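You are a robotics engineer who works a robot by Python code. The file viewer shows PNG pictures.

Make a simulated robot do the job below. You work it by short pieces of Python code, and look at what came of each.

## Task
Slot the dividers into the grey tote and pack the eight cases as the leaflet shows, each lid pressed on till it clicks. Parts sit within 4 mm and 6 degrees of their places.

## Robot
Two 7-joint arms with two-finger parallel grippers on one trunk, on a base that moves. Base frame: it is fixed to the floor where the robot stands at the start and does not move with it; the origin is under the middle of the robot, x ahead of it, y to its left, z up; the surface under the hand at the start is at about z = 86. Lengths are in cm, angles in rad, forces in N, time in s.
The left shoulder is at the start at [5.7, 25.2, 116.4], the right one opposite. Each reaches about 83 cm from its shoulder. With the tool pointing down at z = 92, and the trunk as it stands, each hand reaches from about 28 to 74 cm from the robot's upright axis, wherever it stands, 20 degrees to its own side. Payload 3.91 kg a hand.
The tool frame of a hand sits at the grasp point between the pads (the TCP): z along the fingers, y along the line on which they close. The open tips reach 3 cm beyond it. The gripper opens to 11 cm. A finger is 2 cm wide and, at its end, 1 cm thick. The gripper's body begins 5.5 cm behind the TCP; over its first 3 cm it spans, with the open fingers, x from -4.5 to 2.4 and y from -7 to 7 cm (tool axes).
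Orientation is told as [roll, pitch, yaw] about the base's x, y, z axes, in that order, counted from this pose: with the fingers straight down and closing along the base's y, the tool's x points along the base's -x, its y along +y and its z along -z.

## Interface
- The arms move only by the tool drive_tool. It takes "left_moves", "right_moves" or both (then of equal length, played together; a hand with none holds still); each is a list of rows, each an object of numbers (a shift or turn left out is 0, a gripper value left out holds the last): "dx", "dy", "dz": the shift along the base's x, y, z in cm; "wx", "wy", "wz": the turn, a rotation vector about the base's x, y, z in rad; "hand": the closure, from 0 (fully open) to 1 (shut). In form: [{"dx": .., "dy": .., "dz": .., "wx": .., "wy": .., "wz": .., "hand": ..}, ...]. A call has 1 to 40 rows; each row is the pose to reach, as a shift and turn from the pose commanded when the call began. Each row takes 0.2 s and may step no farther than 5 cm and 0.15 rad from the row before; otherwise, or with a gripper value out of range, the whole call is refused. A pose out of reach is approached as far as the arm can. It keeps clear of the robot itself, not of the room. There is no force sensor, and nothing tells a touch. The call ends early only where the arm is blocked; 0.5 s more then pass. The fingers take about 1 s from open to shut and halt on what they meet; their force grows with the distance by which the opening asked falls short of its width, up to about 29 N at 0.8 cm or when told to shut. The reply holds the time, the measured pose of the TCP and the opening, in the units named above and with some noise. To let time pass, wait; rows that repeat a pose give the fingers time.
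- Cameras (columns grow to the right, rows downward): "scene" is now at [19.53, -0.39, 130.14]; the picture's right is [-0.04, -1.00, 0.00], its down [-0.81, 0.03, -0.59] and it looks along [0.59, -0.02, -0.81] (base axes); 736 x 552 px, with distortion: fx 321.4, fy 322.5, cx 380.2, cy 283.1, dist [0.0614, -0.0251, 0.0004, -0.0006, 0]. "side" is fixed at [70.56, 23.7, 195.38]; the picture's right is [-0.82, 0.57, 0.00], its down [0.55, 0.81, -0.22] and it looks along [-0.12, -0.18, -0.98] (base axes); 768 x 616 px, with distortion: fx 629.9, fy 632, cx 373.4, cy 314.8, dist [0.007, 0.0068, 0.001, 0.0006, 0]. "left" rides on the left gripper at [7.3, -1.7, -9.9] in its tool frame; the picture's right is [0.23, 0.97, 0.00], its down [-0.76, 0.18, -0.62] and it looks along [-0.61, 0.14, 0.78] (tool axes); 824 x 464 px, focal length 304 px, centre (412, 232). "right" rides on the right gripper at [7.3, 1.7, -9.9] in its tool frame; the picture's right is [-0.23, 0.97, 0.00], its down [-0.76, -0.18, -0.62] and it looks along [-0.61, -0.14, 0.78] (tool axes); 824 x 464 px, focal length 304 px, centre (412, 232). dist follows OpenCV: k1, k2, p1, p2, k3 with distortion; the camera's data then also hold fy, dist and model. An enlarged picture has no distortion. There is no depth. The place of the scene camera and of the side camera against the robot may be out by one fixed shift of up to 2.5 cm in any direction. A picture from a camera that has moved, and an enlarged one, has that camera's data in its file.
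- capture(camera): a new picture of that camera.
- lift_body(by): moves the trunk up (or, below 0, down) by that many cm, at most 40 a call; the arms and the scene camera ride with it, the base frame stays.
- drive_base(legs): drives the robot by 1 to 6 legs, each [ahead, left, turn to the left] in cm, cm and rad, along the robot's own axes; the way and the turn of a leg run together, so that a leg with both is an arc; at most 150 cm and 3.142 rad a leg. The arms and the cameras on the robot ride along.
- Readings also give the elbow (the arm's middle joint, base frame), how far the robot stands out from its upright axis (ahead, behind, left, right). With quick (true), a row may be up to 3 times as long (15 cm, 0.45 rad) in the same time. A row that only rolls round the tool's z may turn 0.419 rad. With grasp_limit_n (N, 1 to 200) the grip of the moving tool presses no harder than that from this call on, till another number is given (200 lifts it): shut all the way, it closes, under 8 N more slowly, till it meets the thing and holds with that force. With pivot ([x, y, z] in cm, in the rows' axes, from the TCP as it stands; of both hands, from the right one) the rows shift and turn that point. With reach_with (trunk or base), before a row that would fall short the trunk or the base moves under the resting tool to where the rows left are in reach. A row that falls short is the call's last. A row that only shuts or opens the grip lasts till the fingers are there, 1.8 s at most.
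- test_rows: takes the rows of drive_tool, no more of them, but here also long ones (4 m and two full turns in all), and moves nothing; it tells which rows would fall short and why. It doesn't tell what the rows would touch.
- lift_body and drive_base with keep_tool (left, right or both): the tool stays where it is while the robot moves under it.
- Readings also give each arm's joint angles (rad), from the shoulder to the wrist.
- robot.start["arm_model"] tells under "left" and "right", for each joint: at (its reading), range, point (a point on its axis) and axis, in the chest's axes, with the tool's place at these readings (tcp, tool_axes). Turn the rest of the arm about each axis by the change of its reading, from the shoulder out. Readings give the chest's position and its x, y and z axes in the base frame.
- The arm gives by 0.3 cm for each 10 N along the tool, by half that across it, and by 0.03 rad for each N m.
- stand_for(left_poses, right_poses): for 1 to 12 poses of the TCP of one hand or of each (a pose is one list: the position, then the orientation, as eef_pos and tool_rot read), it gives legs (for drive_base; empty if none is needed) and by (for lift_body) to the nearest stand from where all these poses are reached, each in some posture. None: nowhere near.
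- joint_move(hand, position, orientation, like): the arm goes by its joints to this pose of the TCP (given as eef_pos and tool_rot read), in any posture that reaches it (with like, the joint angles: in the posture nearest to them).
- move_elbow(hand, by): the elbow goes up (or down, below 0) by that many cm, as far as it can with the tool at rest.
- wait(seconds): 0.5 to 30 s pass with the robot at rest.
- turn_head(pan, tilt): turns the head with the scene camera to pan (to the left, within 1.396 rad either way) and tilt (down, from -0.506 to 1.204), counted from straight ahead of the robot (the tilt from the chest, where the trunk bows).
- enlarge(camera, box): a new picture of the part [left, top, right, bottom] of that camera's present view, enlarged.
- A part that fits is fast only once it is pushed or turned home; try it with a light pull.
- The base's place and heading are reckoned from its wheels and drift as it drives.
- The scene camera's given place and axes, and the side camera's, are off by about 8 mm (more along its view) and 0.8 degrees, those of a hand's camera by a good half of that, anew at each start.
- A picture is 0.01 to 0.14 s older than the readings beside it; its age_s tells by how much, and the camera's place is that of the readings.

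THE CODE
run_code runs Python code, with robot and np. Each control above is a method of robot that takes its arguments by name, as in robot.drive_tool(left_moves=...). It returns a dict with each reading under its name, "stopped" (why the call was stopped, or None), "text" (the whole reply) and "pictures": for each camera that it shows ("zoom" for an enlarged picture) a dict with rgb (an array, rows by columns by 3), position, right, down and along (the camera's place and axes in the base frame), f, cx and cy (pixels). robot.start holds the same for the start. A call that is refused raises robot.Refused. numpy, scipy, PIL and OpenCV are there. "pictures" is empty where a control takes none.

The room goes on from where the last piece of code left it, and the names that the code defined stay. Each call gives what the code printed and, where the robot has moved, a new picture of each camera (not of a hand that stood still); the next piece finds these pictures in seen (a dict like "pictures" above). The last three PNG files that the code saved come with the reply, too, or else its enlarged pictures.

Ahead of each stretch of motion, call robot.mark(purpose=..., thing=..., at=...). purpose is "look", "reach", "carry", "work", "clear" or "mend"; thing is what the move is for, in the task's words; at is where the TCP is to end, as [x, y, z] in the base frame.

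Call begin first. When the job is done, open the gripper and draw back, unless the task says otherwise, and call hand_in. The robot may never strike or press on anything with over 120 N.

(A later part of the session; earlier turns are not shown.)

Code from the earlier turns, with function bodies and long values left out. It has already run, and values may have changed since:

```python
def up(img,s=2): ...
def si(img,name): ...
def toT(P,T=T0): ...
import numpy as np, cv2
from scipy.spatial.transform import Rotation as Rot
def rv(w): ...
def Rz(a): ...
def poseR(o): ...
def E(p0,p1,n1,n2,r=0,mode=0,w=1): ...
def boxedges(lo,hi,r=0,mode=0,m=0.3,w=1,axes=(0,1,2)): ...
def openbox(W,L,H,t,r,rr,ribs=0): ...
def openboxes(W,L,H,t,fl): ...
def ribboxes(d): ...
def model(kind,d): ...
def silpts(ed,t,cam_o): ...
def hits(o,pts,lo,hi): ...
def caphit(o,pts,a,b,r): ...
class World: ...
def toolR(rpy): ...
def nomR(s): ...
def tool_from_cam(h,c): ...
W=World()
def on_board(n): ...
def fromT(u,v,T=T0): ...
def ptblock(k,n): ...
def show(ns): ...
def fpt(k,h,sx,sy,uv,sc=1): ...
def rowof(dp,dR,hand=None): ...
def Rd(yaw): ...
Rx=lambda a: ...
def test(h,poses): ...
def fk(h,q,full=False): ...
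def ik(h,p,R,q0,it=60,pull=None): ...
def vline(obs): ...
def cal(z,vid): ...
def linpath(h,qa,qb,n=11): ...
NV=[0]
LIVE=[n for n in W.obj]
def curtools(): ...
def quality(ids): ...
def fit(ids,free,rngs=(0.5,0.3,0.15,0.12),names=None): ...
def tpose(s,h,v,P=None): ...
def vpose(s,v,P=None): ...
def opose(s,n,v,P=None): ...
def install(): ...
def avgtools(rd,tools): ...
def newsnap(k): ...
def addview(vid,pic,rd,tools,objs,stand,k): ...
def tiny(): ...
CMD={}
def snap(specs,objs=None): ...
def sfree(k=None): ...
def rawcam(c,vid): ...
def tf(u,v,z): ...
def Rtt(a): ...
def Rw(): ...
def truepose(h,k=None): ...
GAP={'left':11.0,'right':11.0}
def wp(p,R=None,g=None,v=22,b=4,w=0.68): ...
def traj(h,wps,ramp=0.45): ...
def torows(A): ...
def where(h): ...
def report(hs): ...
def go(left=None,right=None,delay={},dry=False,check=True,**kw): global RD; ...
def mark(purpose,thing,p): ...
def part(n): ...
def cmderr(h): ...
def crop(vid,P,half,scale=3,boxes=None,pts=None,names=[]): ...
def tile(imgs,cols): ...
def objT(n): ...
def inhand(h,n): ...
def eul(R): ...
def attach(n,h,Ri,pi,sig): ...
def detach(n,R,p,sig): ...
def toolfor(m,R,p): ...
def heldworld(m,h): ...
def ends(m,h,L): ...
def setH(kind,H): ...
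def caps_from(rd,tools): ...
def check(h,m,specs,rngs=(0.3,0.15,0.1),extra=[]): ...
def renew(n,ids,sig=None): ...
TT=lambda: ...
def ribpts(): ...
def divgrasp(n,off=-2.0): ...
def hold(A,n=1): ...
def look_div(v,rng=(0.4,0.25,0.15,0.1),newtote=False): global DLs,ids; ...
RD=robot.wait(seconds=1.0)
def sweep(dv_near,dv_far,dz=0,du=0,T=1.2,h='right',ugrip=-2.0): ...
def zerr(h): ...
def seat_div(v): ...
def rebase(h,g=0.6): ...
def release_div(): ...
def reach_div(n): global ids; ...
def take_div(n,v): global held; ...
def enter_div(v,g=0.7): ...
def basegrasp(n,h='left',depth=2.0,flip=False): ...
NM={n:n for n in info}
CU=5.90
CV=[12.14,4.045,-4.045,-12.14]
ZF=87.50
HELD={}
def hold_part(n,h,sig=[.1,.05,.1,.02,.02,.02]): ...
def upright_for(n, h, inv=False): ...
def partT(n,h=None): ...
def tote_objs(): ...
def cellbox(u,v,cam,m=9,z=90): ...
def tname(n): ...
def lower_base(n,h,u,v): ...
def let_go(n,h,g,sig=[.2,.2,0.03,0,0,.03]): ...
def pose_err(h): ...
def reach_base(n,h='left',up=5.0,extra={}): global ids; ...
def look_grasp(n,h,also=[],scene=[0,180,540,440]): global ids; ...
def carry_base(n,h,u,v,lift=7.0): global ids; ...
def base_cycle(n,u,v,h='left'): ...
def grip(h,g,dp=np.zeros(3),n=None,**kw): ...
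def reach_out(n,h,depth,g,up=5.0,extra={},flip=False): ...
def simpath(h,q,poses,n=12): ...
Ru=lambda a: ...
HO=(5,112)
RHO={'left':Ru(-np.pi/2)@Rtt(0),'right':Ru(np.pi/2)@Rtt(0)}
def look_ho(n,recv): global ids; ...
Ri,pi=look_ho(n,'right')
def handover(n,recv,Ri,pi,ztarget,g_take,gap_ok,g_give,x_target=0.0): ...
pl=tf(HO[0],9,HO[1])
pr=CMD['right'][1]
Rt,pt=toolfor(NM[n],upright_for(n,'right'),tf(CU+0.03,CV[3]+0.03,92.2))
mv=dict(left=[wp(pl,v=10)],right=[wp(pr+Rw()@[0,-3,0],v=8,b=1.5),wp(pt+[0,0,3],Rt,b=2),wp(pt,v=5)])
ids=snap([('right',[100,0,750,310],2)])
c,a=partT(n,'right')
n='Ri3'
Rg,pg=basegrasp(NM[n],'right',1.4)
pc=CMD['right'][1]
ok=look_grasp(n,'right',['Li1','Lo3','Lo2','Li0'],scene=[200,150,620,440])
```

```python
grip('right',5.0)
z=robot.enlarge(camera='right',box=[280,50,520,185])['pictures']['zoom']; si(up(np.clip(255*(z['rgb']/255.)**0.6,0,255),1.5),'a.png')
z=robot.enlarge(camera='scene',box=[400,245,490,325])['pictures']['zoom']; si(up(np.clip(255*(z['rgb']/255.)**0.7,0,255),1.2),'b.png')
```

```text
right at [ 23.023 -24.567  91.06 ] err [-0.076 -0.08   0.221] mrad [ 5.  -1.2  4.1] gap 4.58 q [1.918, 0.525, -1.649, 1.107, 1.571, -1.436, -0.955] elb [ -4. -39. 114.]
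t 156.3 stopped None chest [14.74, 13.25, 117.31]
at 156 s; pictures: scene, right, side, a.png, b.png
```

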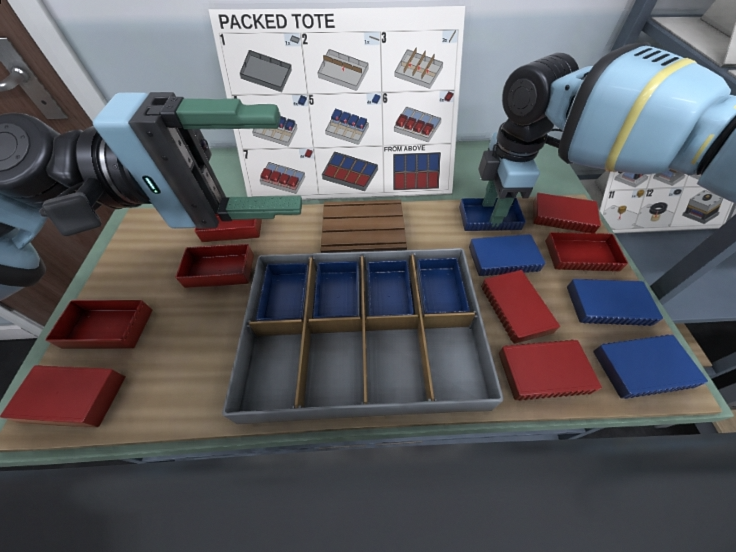

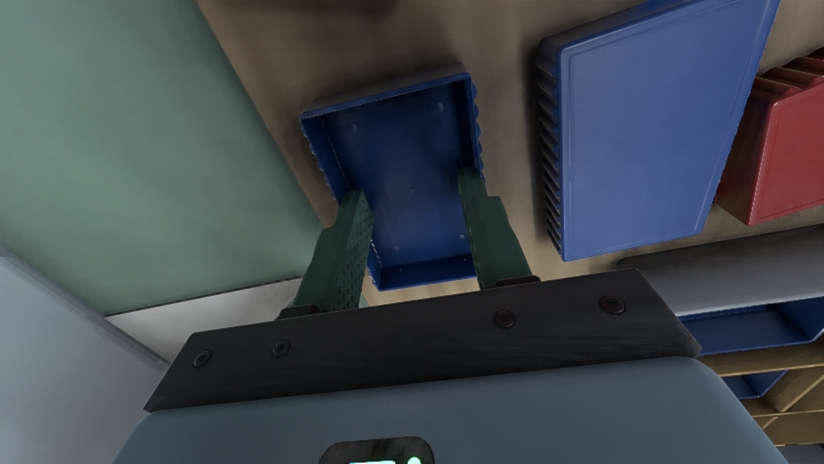

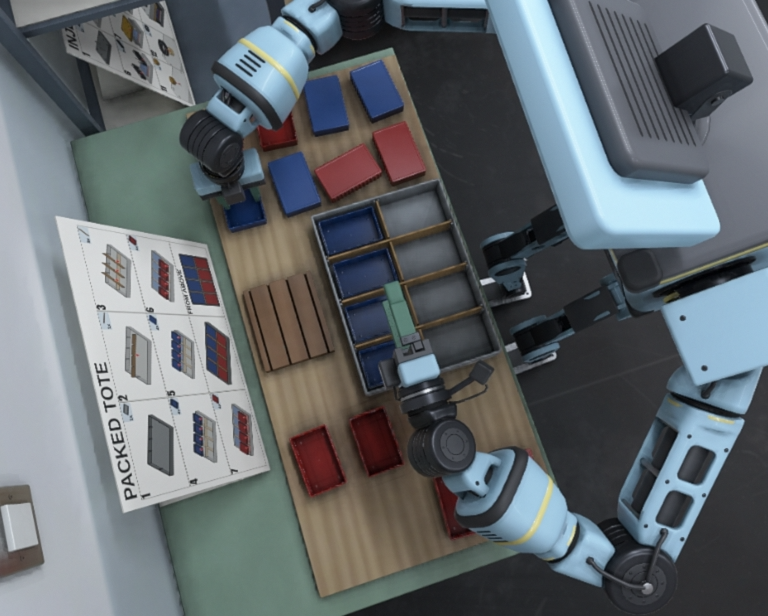

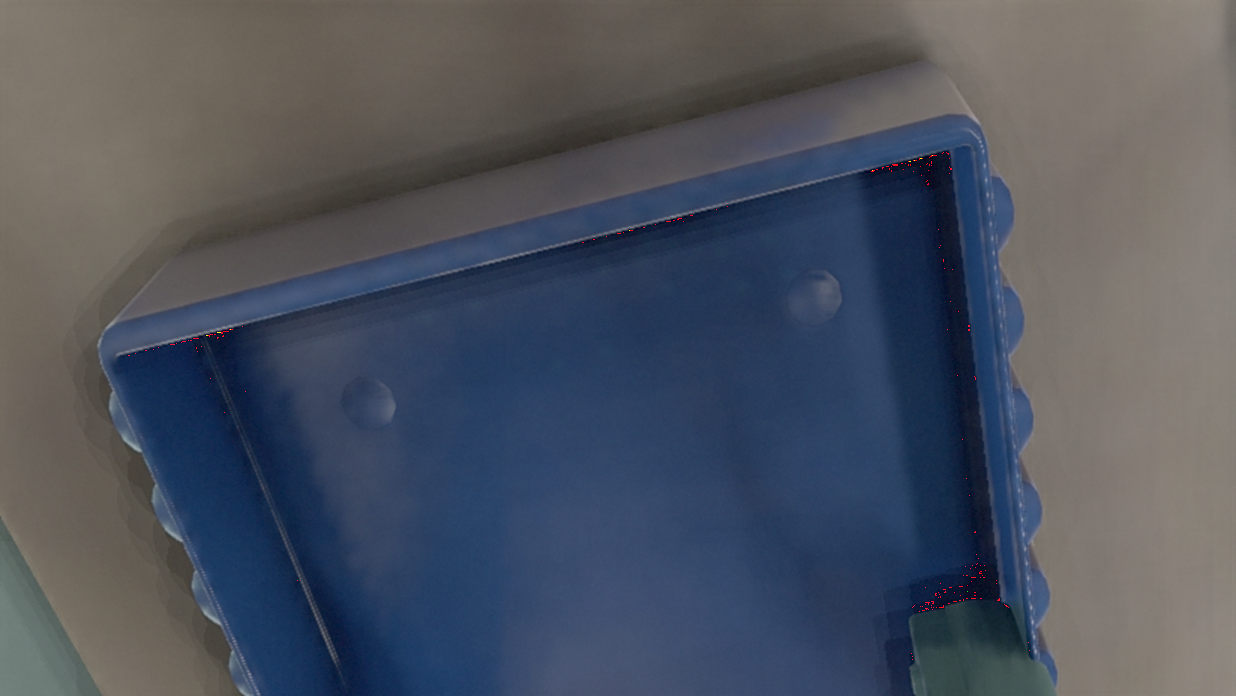

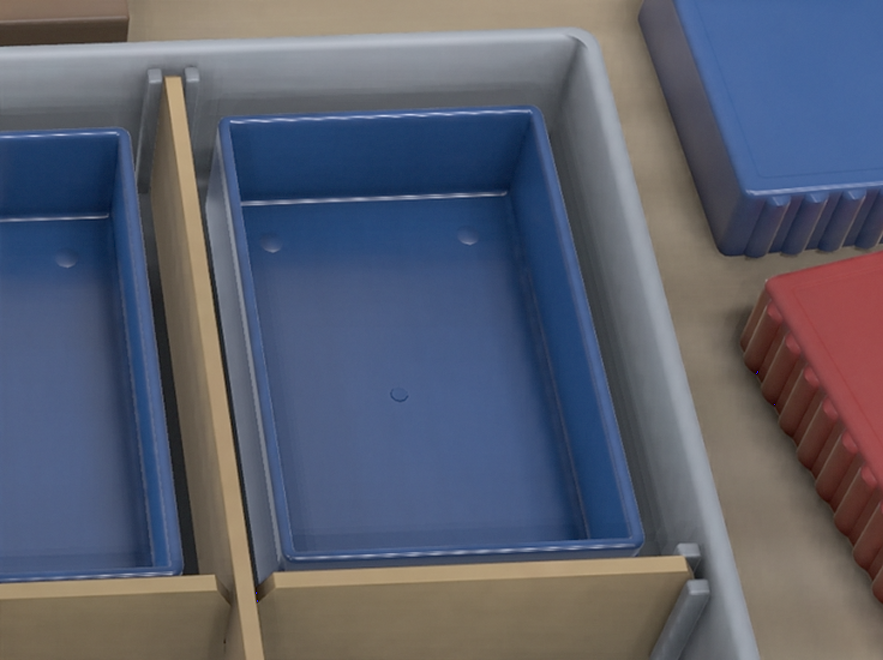

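```python
n='Ri3'; hold_part(n,'right'); rebase('right',0.4)
pr=tf(HO[0],0,HO[1]); pc=CMD['right'][1]
mark('carry',tname(n),pr)
go(right=hold(traj('right',[wp(pc+[0,0,7],v=12,b=3),wp(tf(HO[0],-4,HO[1]),RHO['right'],b=2),wp(pr,v=6)])))
Ri,pi=look_ho(n,'left'); si(W.draw(ids[0],scale=0.7),'a.png')
```

```text
right at [  4.87   -0.003 112.08 ] err [-0.13  -0.003  0.08 ] mrad [-2.8  5.  -0.7] gap 4.58 q [1.543, 0.745, -1.152, 2.0, 2.405, -0.466, 0.527] elb [-10. -45. 106.]
t 161.2 stopped None chest [14.75, 13.25, 117.28]
{'scene43': (0.23, 0.02, 793), 'right43': (0.29, 0.08, 596), 'left43': (0.3, 0.02, 852), 'side43': (0.34, 0.02, 1042)}
left true-cmd [ 0.043 -0.024  0.014] [-0.1 -2.1  0.8]
right true-cmd [-0.171 -0.159  0.089] [-2.9  0.5 -4.3]
giver [-0.092 -0.027  3.963  3.133  0.001 -1.573] in receiver [-0.009 -0.004  1.571] [ 0.081 -0.04   5.173]
at 161 s; pictures: scene, right, side, none.png, a.png
```

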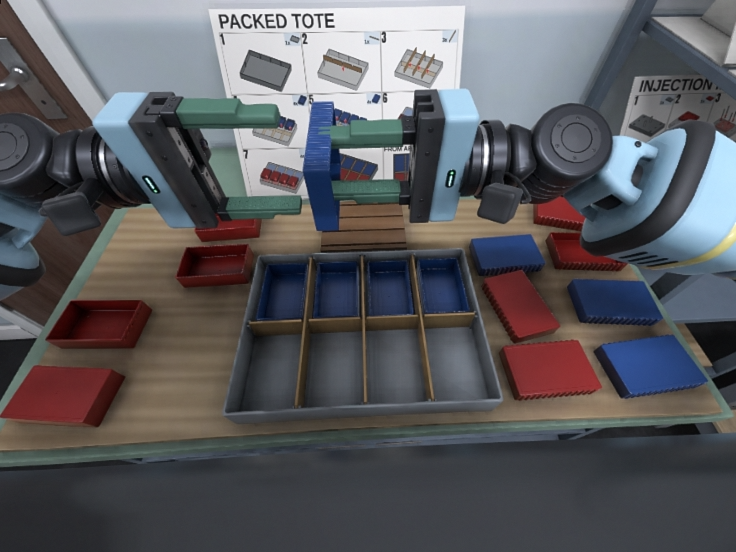

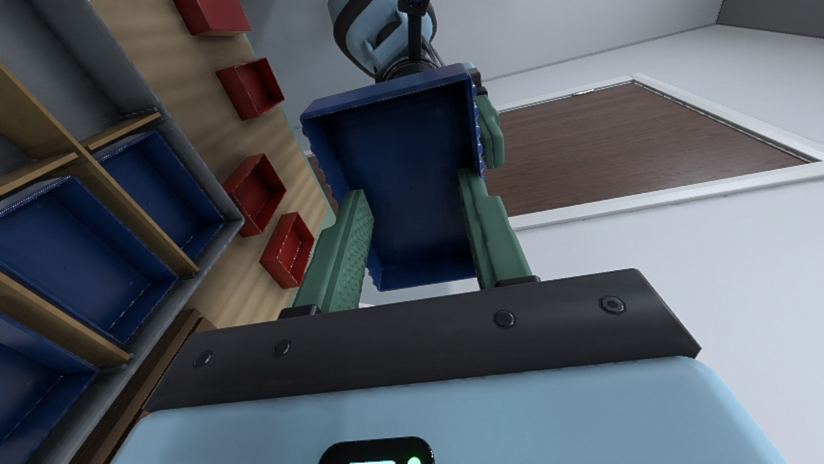

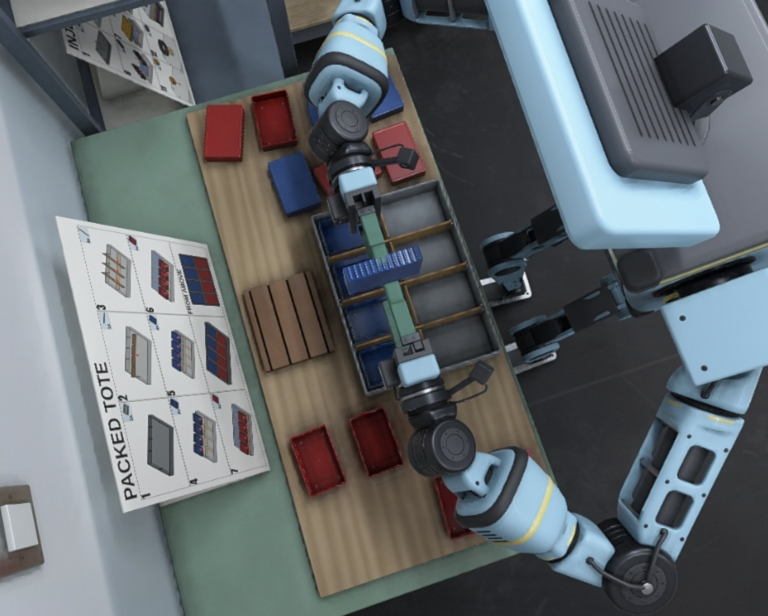

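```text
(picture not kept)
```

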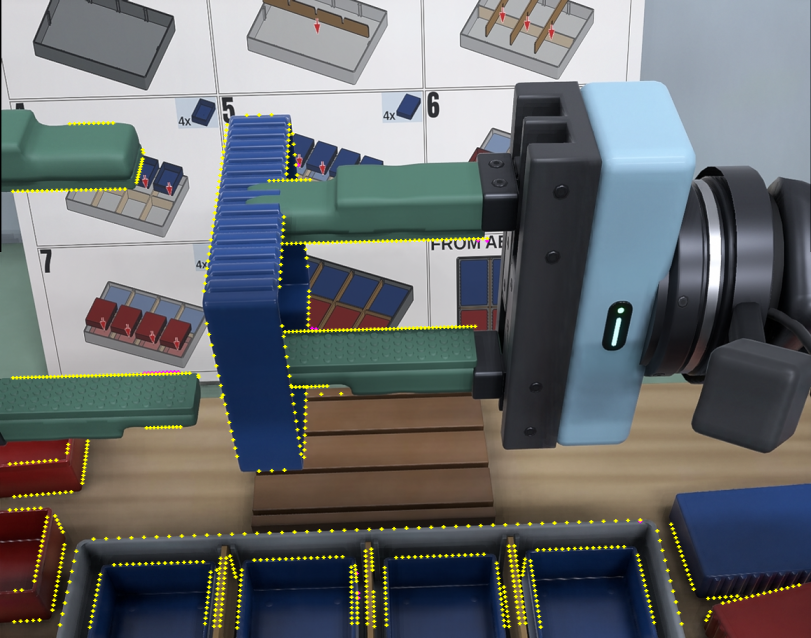

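```python
W.solve(sfree()+['o_'+NM[n],'d_lid'],it=2); print(W.P['d_lid'],W.sd['d_lid'],W.P['o_'+NM[n]])
R,p=heldworld(NM[n],'right'); Rt,pt=truepose('left'); Ri,pi=Rt.T@R,Rt.T@(p-pt); print(pi)
def handover(n,recv,Ri,pi,ztarget,g_take,gap_ok,g_give,x_target=0.0):
    giver='left' if recv=='right' else 'right'
    for h in GAP: rebase(h,0.8)
    Rt,pt=truepose(recv)
    d=Rt@(pi-[x_target,0,ztarget])
    mark('reach',tname(n),pt+d)
    go(**{recv:hold(traj(recv,[wp(pt+d-Rt[:,2]*(pi[2]-ztarget)*0.6,v=4,b=0.3),wp(pt+d,v=3)]))})
    grip(recv,g_take); assert gap_ok[0]<RD[recv+'_finger_gap']<gap_ok[1]
    e=eul(Ri); e[2]=np.round(e[2]/(np.pi/2))*np.pi/2
    HELD.pop(giver); NM[n]=attach(NM[n],recv,poseR(np.r_[0,0,0,e]),np.array([x_target,0,ztarget]),[.2,.05,.2,.03,.03,.03]); HELD[recv]=n
    mark('clear',tname(n),CMD[giver][1]-CMD[giver][0][:,2]*6)
    grip(giver,g_give)
handover(n,'left',Ri,pi,2.47,6.1,(6.6,7.1),3.0)
ids=snap([('scene',[230,60,520,290],4),('left',[200,0,650,310],2)])
fit(ids,sfree()+['o_'+NM[n]],rngs=(0.3,0.15,0.1)); print(W.P['o_'+NM[n]]); si(W.draw(ids[0],scale=0.7),'a.png')
```

```text
[ 6.599 10.672  2.123  0.079  0.163  0.091  0.079] [0.009 0.005 0.004 0.013 0.007 0.009 0.005] [-0.103 -0.032  3.959  3.134  0.    -1.573]
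[ 0.076 -0.039  5.174]
left at [  4.851   6.028 112.25 ] err [-0.108 -0.245  0.201] mrad [ 3.2 -0.2  3.1] gap 8.28 q [1.405, 0.846, -0.97, 2.012, 2.442, -0.623, 0.49] elb [-14.  49. 105.]
t 162.6 stopped None chest [14.76, 13.24, 117.28]
left at [  4.851   6.028 112.21 ] err [-0.108 -0.245  0.167] mrad [ 2.2 -1.2  4.1] gap 6.94 q [1.407, 0.846, -0.972, 2.012, 2.44, -0.623, 0.49] elb [-14.  49. 105.]
t 163.6 stopped None chest [14.75, 13.24, 117.28]
right at [  4.859   0.035 112.03 ] err [-0.002  0.159 -0.039] mrad [-0.4  2.7  0.7] gap 3.0 q [1.539, 0.744, -1.15, 1.998, 2.405, -0.466, 0.525] elb [ -9. -46. 106.]
t 164.4 stopped None chest [14.75, 13.25, 117.28]
{'scene44': (0.22, 0.02, 776), 'left44': (0.27, 0.01, 756)}
[-0.111 -0.031  2.342 -0.006 -0.006  1.567]
at 164 s; pictures: scene, right, left, side, none.png, a.png
```

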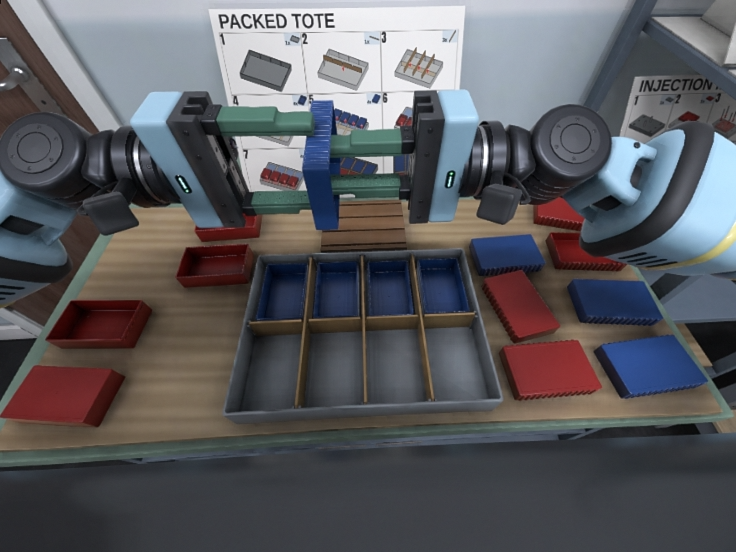

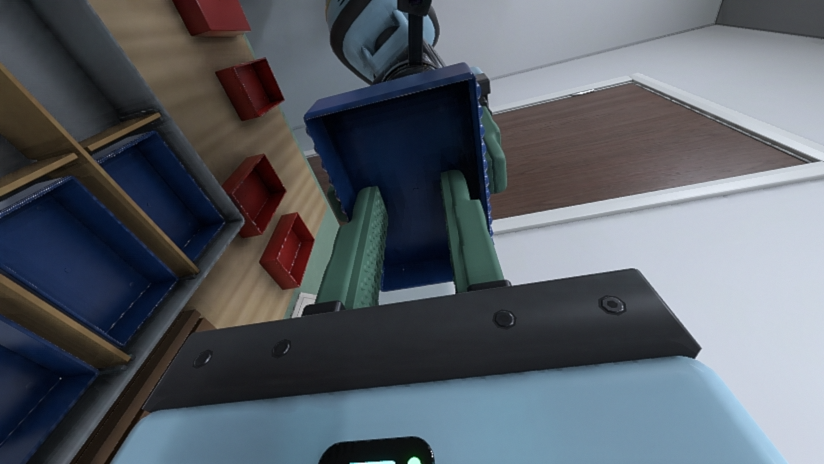

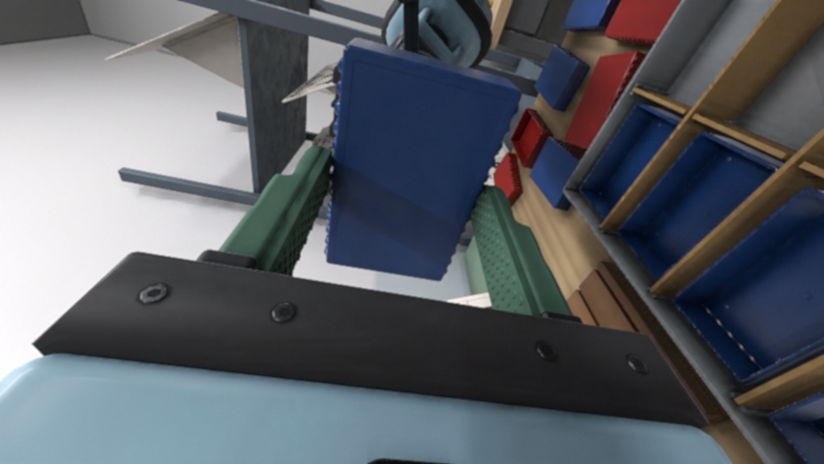

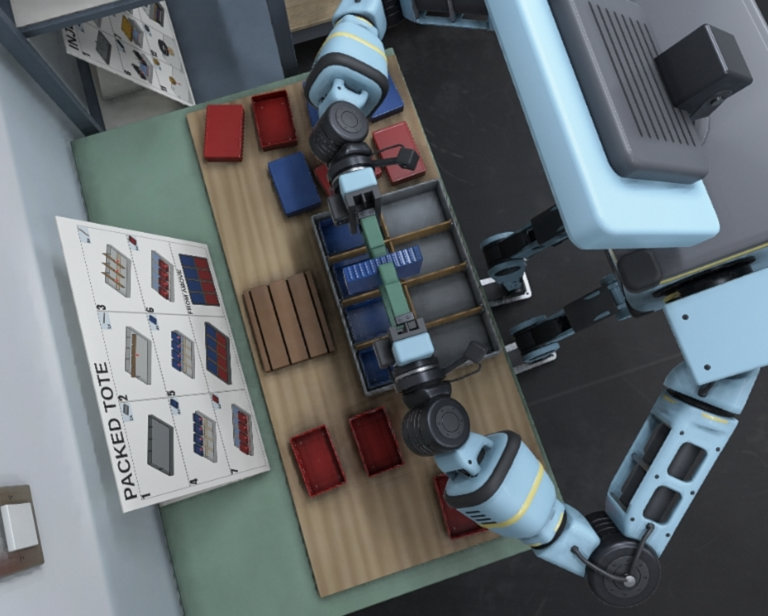

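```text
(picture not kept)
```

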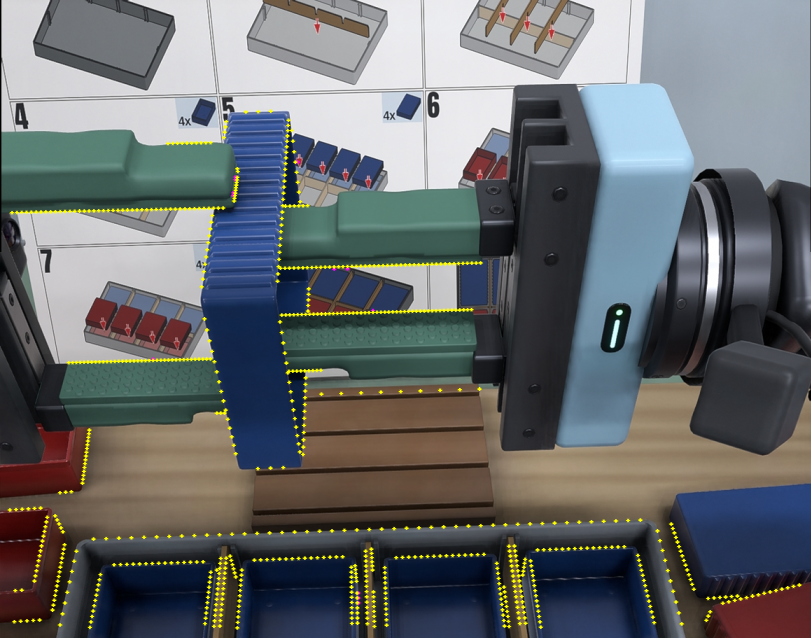

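```python
HB=2.85
def lidtarget(n,b,h,dz,off=(0,0),tilt=(0,0)):
    Rb,pb=objT(NM[b]); HL=W.P['d_lid'][2]; best=None
    for a in (0,np.pi):
        R=Rb@Rz(a)@Rx(np.pi); Rt,_=toolfor(NM[n],R,pb); d=Rot.from_matrix(Rt@Rtt(0).T).magnitude()
        if best is None or d<best[0]: best=(d,R)
    R=rv(Rw()@[tilt[0],tilt[1],0])@best[1]; mouth=np.array([pb[0],pb[1],ZF+HB+dz])+Rw()@[off[0],off[1],0]
    return toolfor(NM[n],R,mouth-R[:,2]*HL)
def lidrel(n,b,h=None):
    R,p=heldworld(NM[n],h) if h else objT(NM[n]); Rb,pb=objT(NM[b]); mouth=p+R[:,2]*W.P['d_lid'][2]
    d=Rw().T@(mouth-[pb[0],pb[1],ZF+HB]); a=partT(n,h)[1]; a[2]-=partT(b)[1][2]; return d,a
def look_lid(n,b,h,rngs=(0.35,0.2,0.1),base=True,show_=True,side=True):
    global ids
    c=partT(b)[0]
    ids=snap([('scene',[200,215,540,440],4),(h,[150,0,700,310],2.5)]+([('side',cellbox(c[0],c[1],'side',8),5)] if side else []))
    if base: NM[b]=renew(NM[b],ids,[.1,.1,0,0,0,.02])
    fit(ids,sfree()+['o_'+NM[n]]+(['o_'+NM[b]] if base else []),rngs=rngs); hh=h if HELD.get(h)==n else None
    if hh: cmderr(h); print('in hand',W.P['o_'+NM[n]])
    print('base',partT(b),'lid rel',lidrel(n,b,hh))
    if show_: si(tile([crop(k,tf(c[0]+du,c[1],91),hf,2.4,names=[NM[n],NM[b]]) for k,du,hf in ((ids[0],-1,7),(ids[1],-4,4.5))]+([crop(ids[2],tf(c[0],c[1],91),7,2.4,names=[NM[n],NM[b]])] if side else []),3),'a.png')
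    return lidrel(n,b,hh)
n,b='Ri3','Lo3'
rebase('left',0.5); rebase('right',0.3)
Rt,pt=lidtarget(n,b,'left',0.3,off=(0.03,0))
Rg,pg=basegrasp(NM['Ri2'],'right',0.5); pl=CMD['left'][1]; pr=CMD['right'][1]
mv=dict(left=hold(traj('left',[wp(pl+Rw()@[0,1.5,0],v=5,b=0.7),wp(pt+[0,0,4.5],Rt,b=1.5),wp(pt+[0,0,2],v=4,b=0.3),wp(pt,v=3)]),1),
        right=[wp(pr+Rw()@[0,-6,0],v=12,b=2),wp(pg+[0,0,4],Rg,8.5,b=1.5),wp(pg,v=4)])
mark('carry',tname(n),pt)
go(**mv,delay={'left':4})
look_lid(n,b,'left')
```

```text
left at [ 5.529 -4.032 95.19 ] err [-0.179 -0.048  0.074] mrad [-1.  -0.2 -0.6] gap 6.94 q [2.142, 0.079, -1.822, 1.559, 1.733, -1.342, 1.435] elb [ -1.  25. 121.]
right at [ 13.162 -24.508  92.28 ] err [0.183 0.003 0.531] mrad [-6.4  7.6  3.9] gap 8.48 q [1.763, 0.77, -1.408, 1.649, 1.412, -1.599, -0.761] elb [ -8. -46. 111.]
t 169.7 stopped None chest [14.82, 13.48, 117.26]
{'scene45': (0.22, 0.01, 1410), 'left45': (0.27, 0.04, 554), 'side45': (0.46, 0.0, 106)}
left true-cmd [-0.127 -0.06   0.073] [-1.8 -2.5 -2.6]
in hand [-0.072  0.002  2.275 -0.005 -0.011  1.575]
base (array([ 5.774, -4.001, 87.501]), array([-0. ,  0. ,  1.4])) lid rel (array([-0.127, -0.046,  0.44 ]), array([ -7.1,  -1.2, -10.4]))
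at 170 s; pictures: scene, right, left, side, none.png, a.png
```

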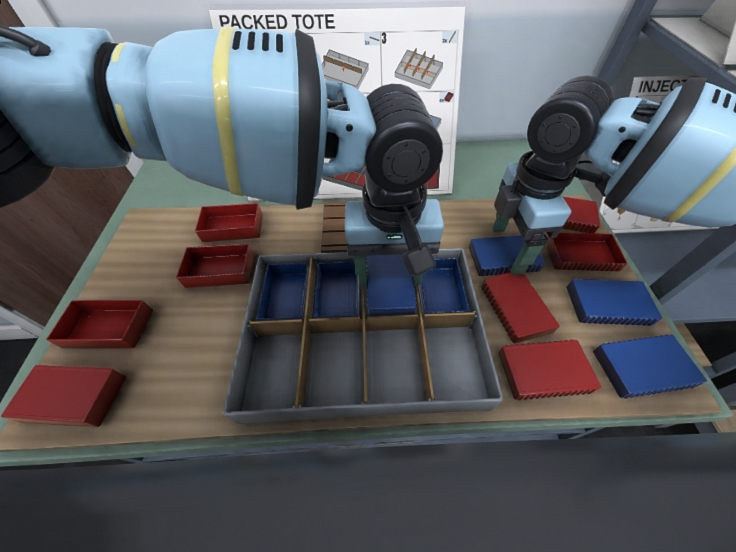

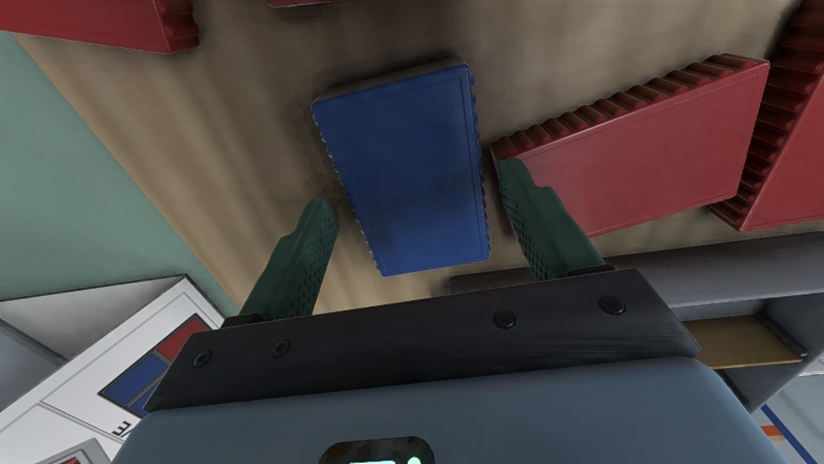

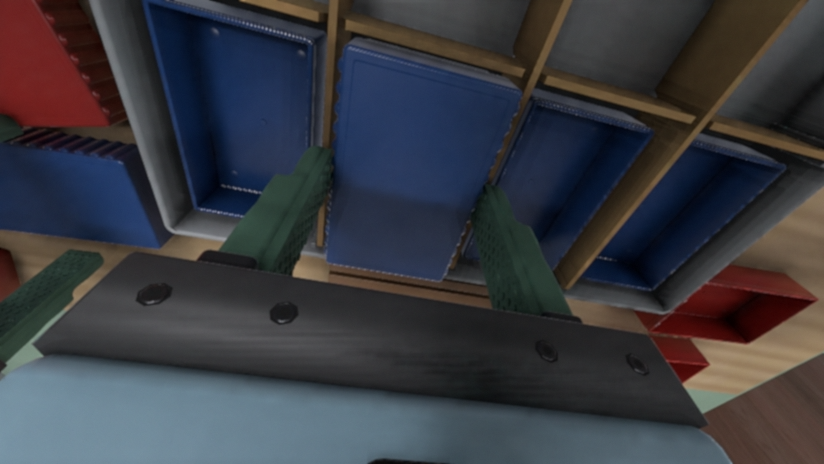

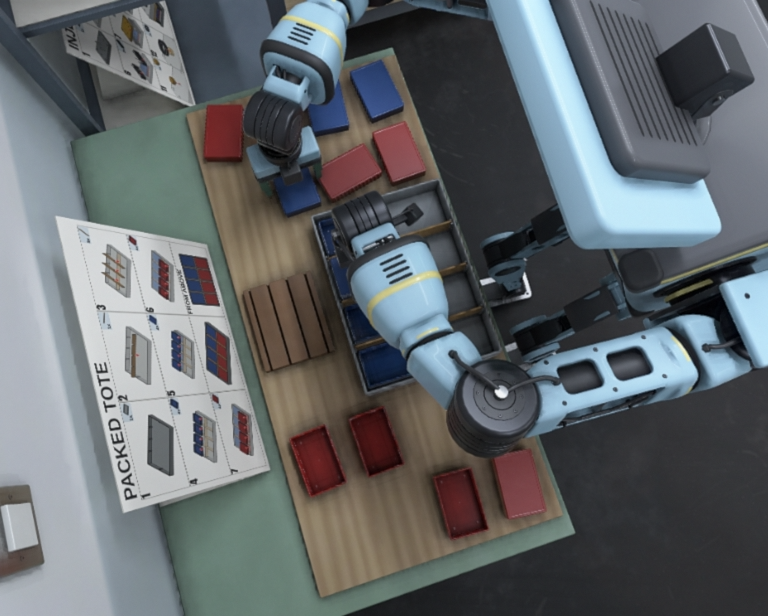

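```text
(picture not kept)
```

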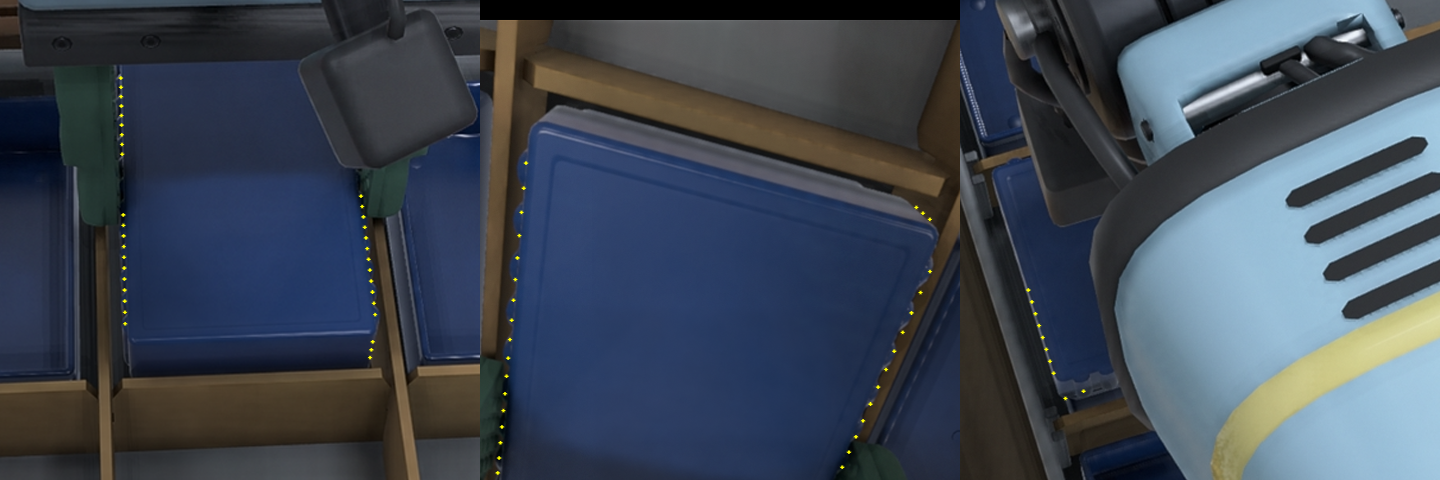

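```python
def tighten(m,add=[.015,.01,.015,.002,.002,.002]):
    k='o_'+m; W.pr[k]=(W.P[k].copy(),np.where(W.pr[k][1]>0,np.sqrt(W.sd[k]**2+np.array(add)**2),0))
mark('mend','blue lid',CMD['right'][1]+[0,0,1.2])
go(right=[wp(CMD['right'][1]+[0,0,1.2],v=4)])
fit(['scene44','left44'],sfree(44)+['o_'+NM[n]],rngs=(0.15,0.1)); print(W.P['o_'+NM[n]],W.sd['o_'+NM[n]]); tighten(NM[n])
look_lid(n,b,'left',show_=False,base=False)
ids2=snap([('right',[150,0,800,310],2),('scene',[440,190,640,360],3)])
for q in ('Ri1','Ri2'): o0=W.P['o_'+NM[q]].copy(); NM[q]=renew(NM[q],ids2)
fit(ids2,sfree()+['o_'+NM[q] for q in ('Ri1','Ri2')],rngs=(0.3,0.15,0.1)); cmderr('right')
for q in ('Ri1','Ri2'): print(q,toT(objT(NM[q])[1],TT()),(W.P['o_'+NM[q]]-W.P['o_'+q])[[0,1,5]])
```

```text
right at [ 13.138 -24.567  93.01 ] err [ 0.159 -0.056  0.061] mrad [-8.   0.6  1.9] gap 8.46 q [1.772, 0.773, -1.4, 1.663, 1.415, -1.607, -0.75] elb [ -8. -46. 112.]
t 170.5 stopped None chest [14.85, 13.45, 117.25]
{'scene44': (0.22, 0.02, 777), 'left44': (0.26, 0.01, 757)}
[-0.113 -0.029  2.356 -0.007 -0.005  1.567] [0.01  0.016 0.013 0.002 0.005 0.004]
{'scene46': (0.21, 0.01, 1403), 'left46': (0.29, 0.04, 563), 'side46': (0.43, 0.0, 106)}
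left true-cmd [-0.151 -0.049  0.121] [-1.5 -2.6 -2.6]
in hand [-0.118 -0.017  2.345 -0.009 -0.004  1.567]
base (array([ 5.774, -4.001, 87.501]), array([-0. ,  0. ,  1.4])) lid rel (array([-0.097, -0.038,  0.418]), array([ 0. , -5.1, -2.8]))
{'right47': (0.45, 0.02, 310), 'scene47': (0.12, 0.0, 622)}
right true-cmd [ 0.136  0.063 -0.024] [-8.1  0.6  0.6]
Ri1 [  2.938 -23.691  89.253] [-0.019 -0.019  0.001]
Ri2 [ 12.989 -24.513  89.249] [ 0.009 -0.005  0.004]
at 171 s; pictures: scene, right, side, none.png
```

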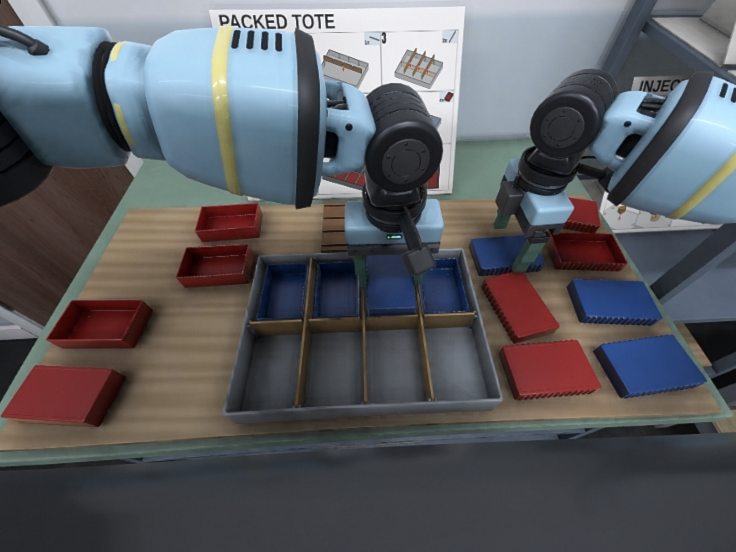

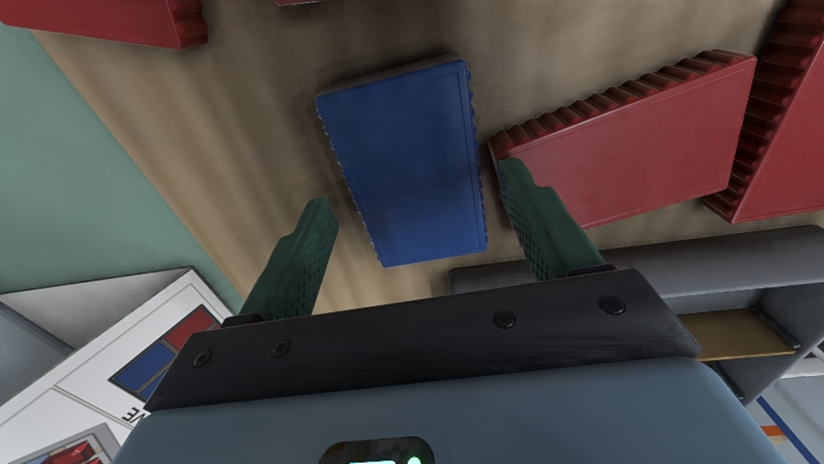

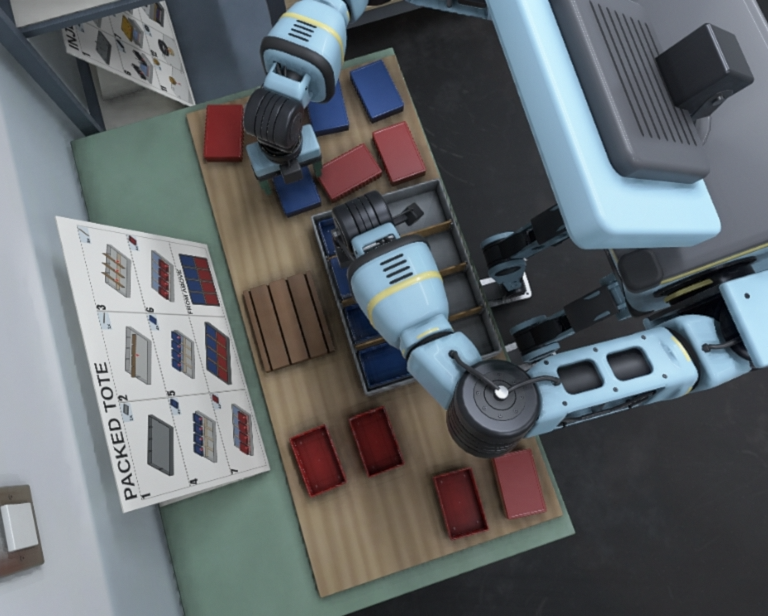

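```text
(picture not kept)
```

```python
mark('carry',tname(n),CMD['left'][1]-[0,0,0.8])
pc=CMD['left'][1]
go(left=hold(traj('left',[wp(pc+Rw()@[0.08,0.03,-0.2],v=1,b=0.05),wp(pc+Rw()@[0.08,0.03,-0.77],v=1.2)]),1))
d,a=look_lid(n,b,'left')
```

```text
left at [ 5.828 -4.058 94.38 ] err [ 0.041 -0.105  0.034] mrad [-1.   0.8 -0.6] gap 6.94 q [2.128, 0.079, -1.829, 1.553, 1.723, -1.333, 1.431] elb [ -1.  26. 120.]
t 171.6 stopped None chest [14.86, 13.45, 117.25]
{'scene48': (0.21, 0.01, 1397), 'left48': (0.28, 0.06, 548), 'side48': (0.47, 0.0, 104)}
left true-cmd [-0.028  0.014  0.048] [-1.3 -1.  -2.4]
in hand [-0.089 -0.026  2.364 -0.007 -0.006  1.569]
base (array([ 5.774, -4.001, 87.501]), array([-0. ,  0. ,  1.4])) lid rel (array([ 0.065,  0.043, -0.443]), array([-1.1, -1.4, -4. ]))
at 172 s; pictures: scene, left, side, none.png, a.png
```

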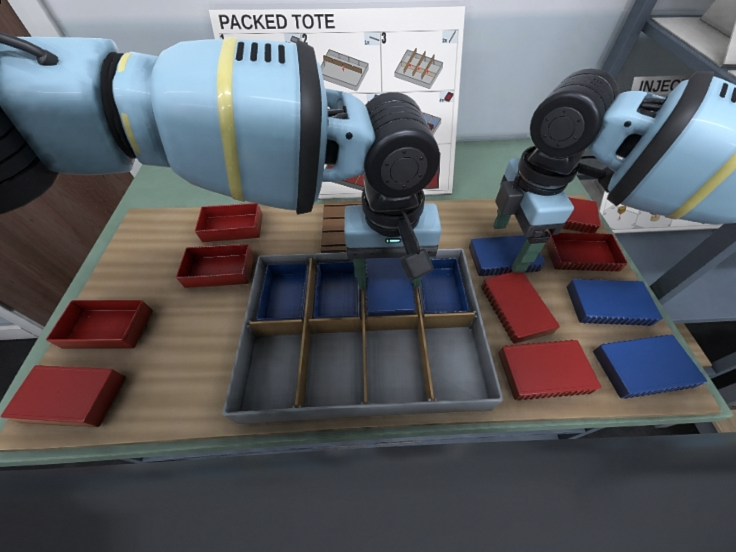

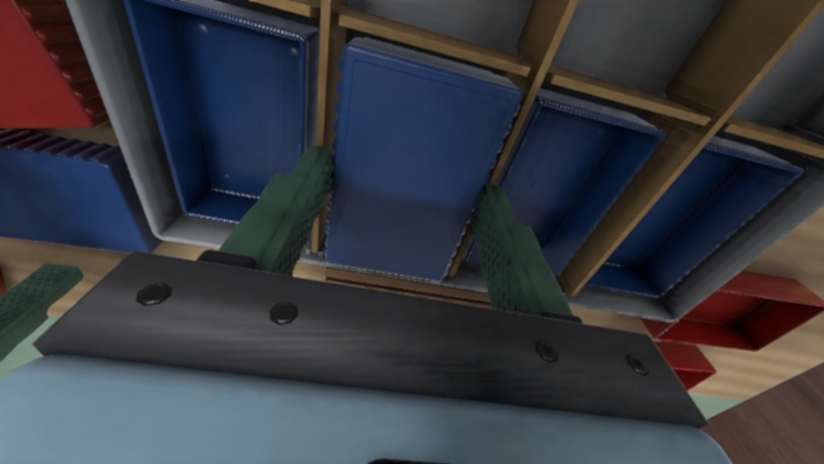

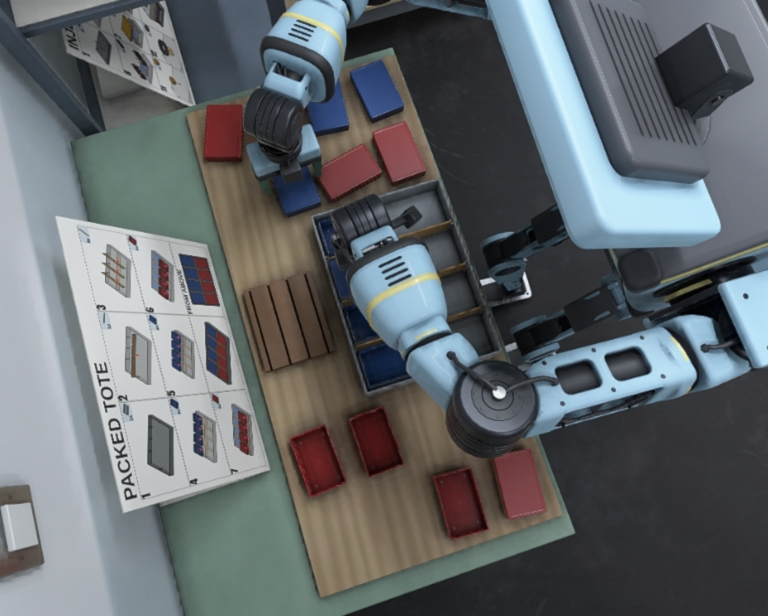

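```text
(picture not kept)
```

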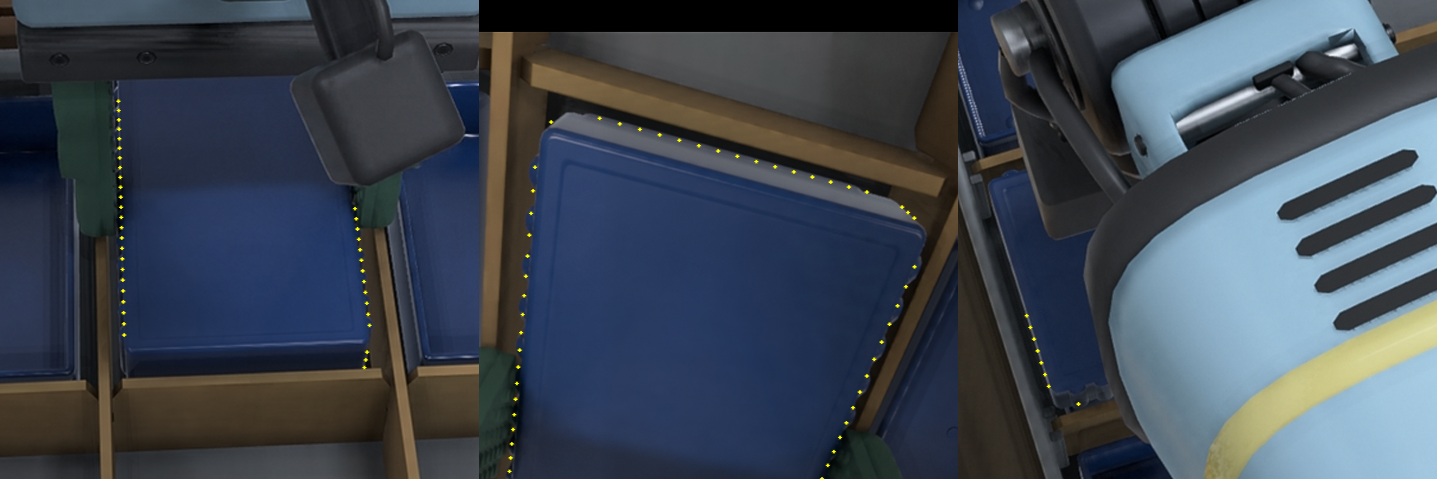

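```python
def release_lid(n,h,g=7.6):
    R,p=heldworld(NM[n],h); NM[n]=detach(NM[n],R,p,[.2,.2,2,.1,.1,.03]); HELD.pop(h)
    mark('work',tname(n),[p[0],p[1],93.5]); grip(h,g)
def find_lid(n,ids,zs):
    m=NM[n]; best=[]
    for z in zs:
        W.P['o_'+m][2]=z; sc=0
        for k in ids:
            W.measure(k,rng=0.08,names=[m])
            if (k,m) in W.meas: sc+=np.sum(np.exp(-0.5*(W.resid((k,m))*W.meas[(k,m)]['w'])**2/0.6**2))
        best.append(sc)
    W.P['o_'+m][2]=zs[int(np.argmax(best))]; W.pr['o_'+m][0][2]=W.P['o_'+m][2]; return np.round(best)
def look_free_lid(n,b,h,extra=[]):
    global ids
    c=partT(b)[0]
    ids=snap([('scene',[200,215,540,440],4),(h,[150,0,700,310],2.5)]+extra); NM[n]=renew(NM[n],ids,[.2,.2,2,.03,.03,.03])
    fit(ids,sfree(),rngs=(0.3,0.15),names=[q for q in LIVE if q not in (NM[n],NM[b])])
    print(find_lid(n,ids,np.arange(90.2,92.7,0.15)))
    fit(ids,sfree()+['o_'+NM[n]],rngs=(0.15,0.1),names=[q for q in LIVE if q!=NM[b]]); cmderr(h)
    print('lid',partT(n),'sd',W.sd['o_'+NM[n]])
    si(tile([crop(k,tf(c[0]+du,c[1],91),hf,2.4,names=[NM[n]]) for k,du,hf in ((ids[0],-1,7),(ids[1],-2,7))],2),'a.png')
release_lid(n,'left'); look_free_lid(n,b,'left')
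```

```text
left at [ 5.838 -4.055 94.39 ] err [ 0.051 -0.102  0.048] mrad [-1.   0.8 -0.6] gap 7.64 q [2.128, 0.079, -1.829, 1.553, 1.723, -1.333, 1.431] elb [ -1.  26. 120.]
t 172.4 stopped None chest [14.86, 13.44, 117.25]
{'scene49': (0.23, 0.03, 1376), 'left49': (0.34, 0.09, 504)}
[25. 65. 68. 83. 84. 81. 69. 61. 59. 61. 57. 49. 30. 24. 25. 34. 42.]
{'scene49': (0.23, 0.01, 1410), 'left49': (0.31, 0.03, 569)}
left true-cmd [-0.017  0.024  0.057] [-1.8 -1.5 -2.5]
lid (array([ 5.827, -3.91 , 90.743]), array([-2.8,  8.9, -2.3])) sd [0.035 0.02  0.06  0.013 0.012 0.006]
at 172 s; pictures: scene, left, side, none.png, a.png
```

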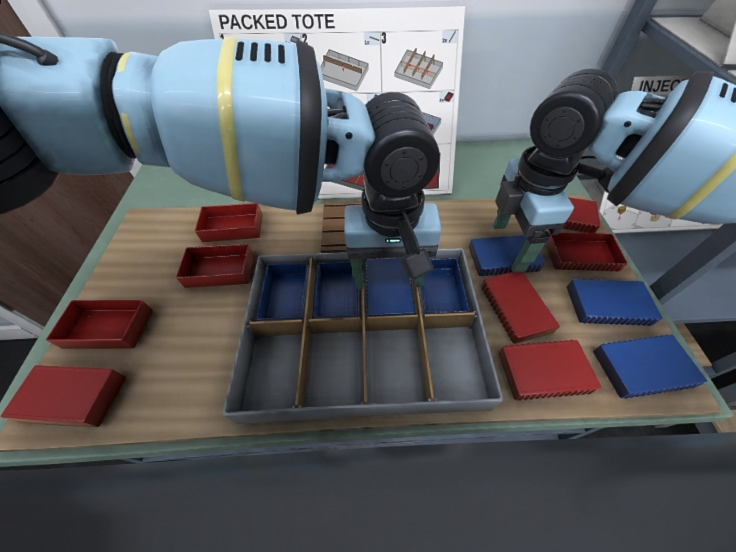

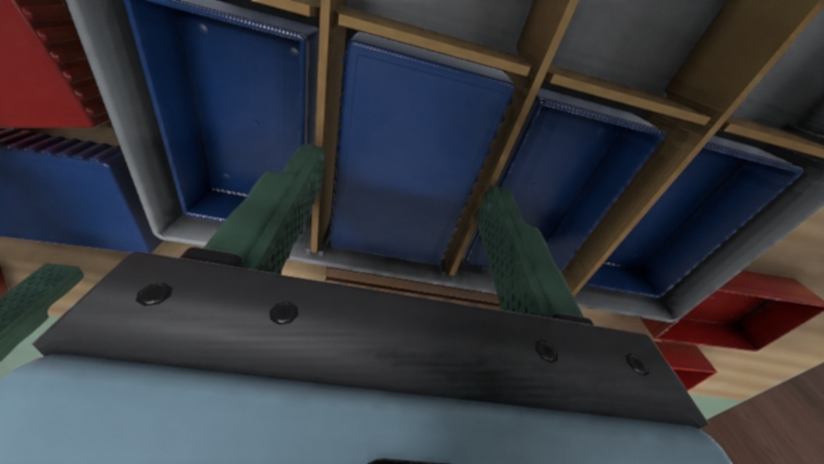

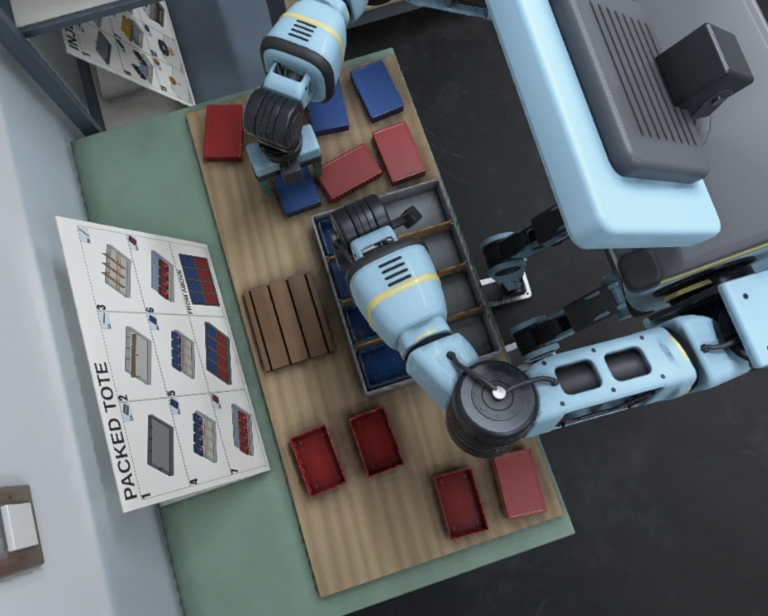

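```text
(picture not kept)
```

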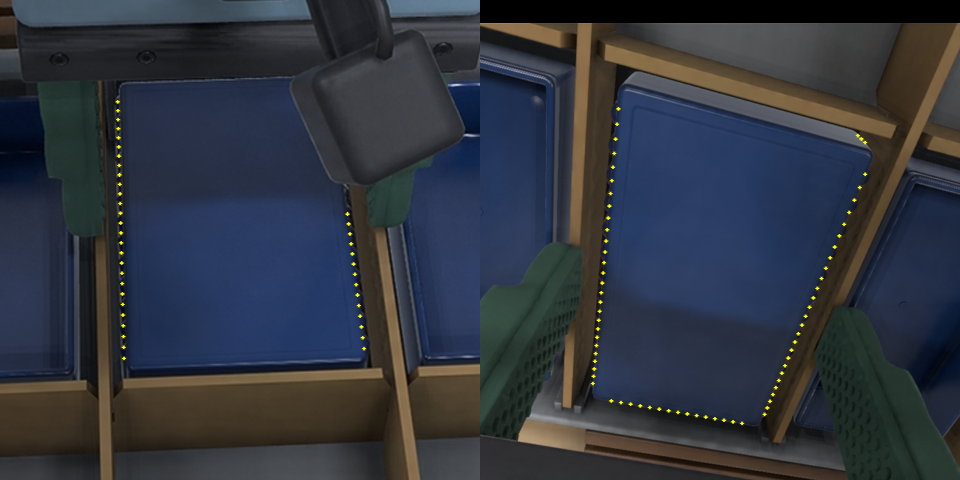

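```python
def press_look(n,b,h):
    global ids
    ids=snap([('scene',[200,215,540,440],4),(h,[150,0,700,310],2.5)]); NM[n]=renew(NM[n],ids,[.1,.1,.5,.01,.01,.01])
    W.pr['h_%s%d'%(h,NV[0])][1][:]=[.15]*3+[.004]*3
    fit(ids,sfree()+['o_'+NM[n]],rngs=(0.3,0.15,0.1),names=[q for q in LIVE if q!=NM[b]]); cmderr(h)
    R,p=truepose(h); print('tip z',(p+R[:,2]*3)[2],'lid',partT(n))
rebase('left',0.7)
c=objT(NM[n])[1]; pc=CMD['left'][1]
go(left=hold(traj('left',[wp(pc+[0,0,0.15],g=1.0,b=0.05),wp([c[0],c[1],93.8],g=0.0,v=3,b=0.1),wp([c[0],c[1],93.1],v=1.5)]),1))
press_look(n,b,'left')
```

```text
left at [ 5.662 -3.847 93.74 ] err [-0.166  0.063  0.64 ] mrad [-0.8 -1.1  1.1] gap 0.0 q [2.112, 0.077, -1.836, 1.55, 1.705, -1.325, 1.433] elb [ -1.  26. 120.]
t 175.7 stopped None chest [14.78, 13.49, 117.27]
{'scene50': (0.19, 0.01, 1365), 'left50': (0.33, 0.01, 501)}
left true-cmd [-0.069  0.007  0.488] [-0.7 -5.  -0.7]
tip z 90.58804345627533 lid (array([ 5.889, -3.953, 90.494]), array([-9.1,  0.4,  3.8]))
at 176 s; pictures: scene, left, side, none.png
```

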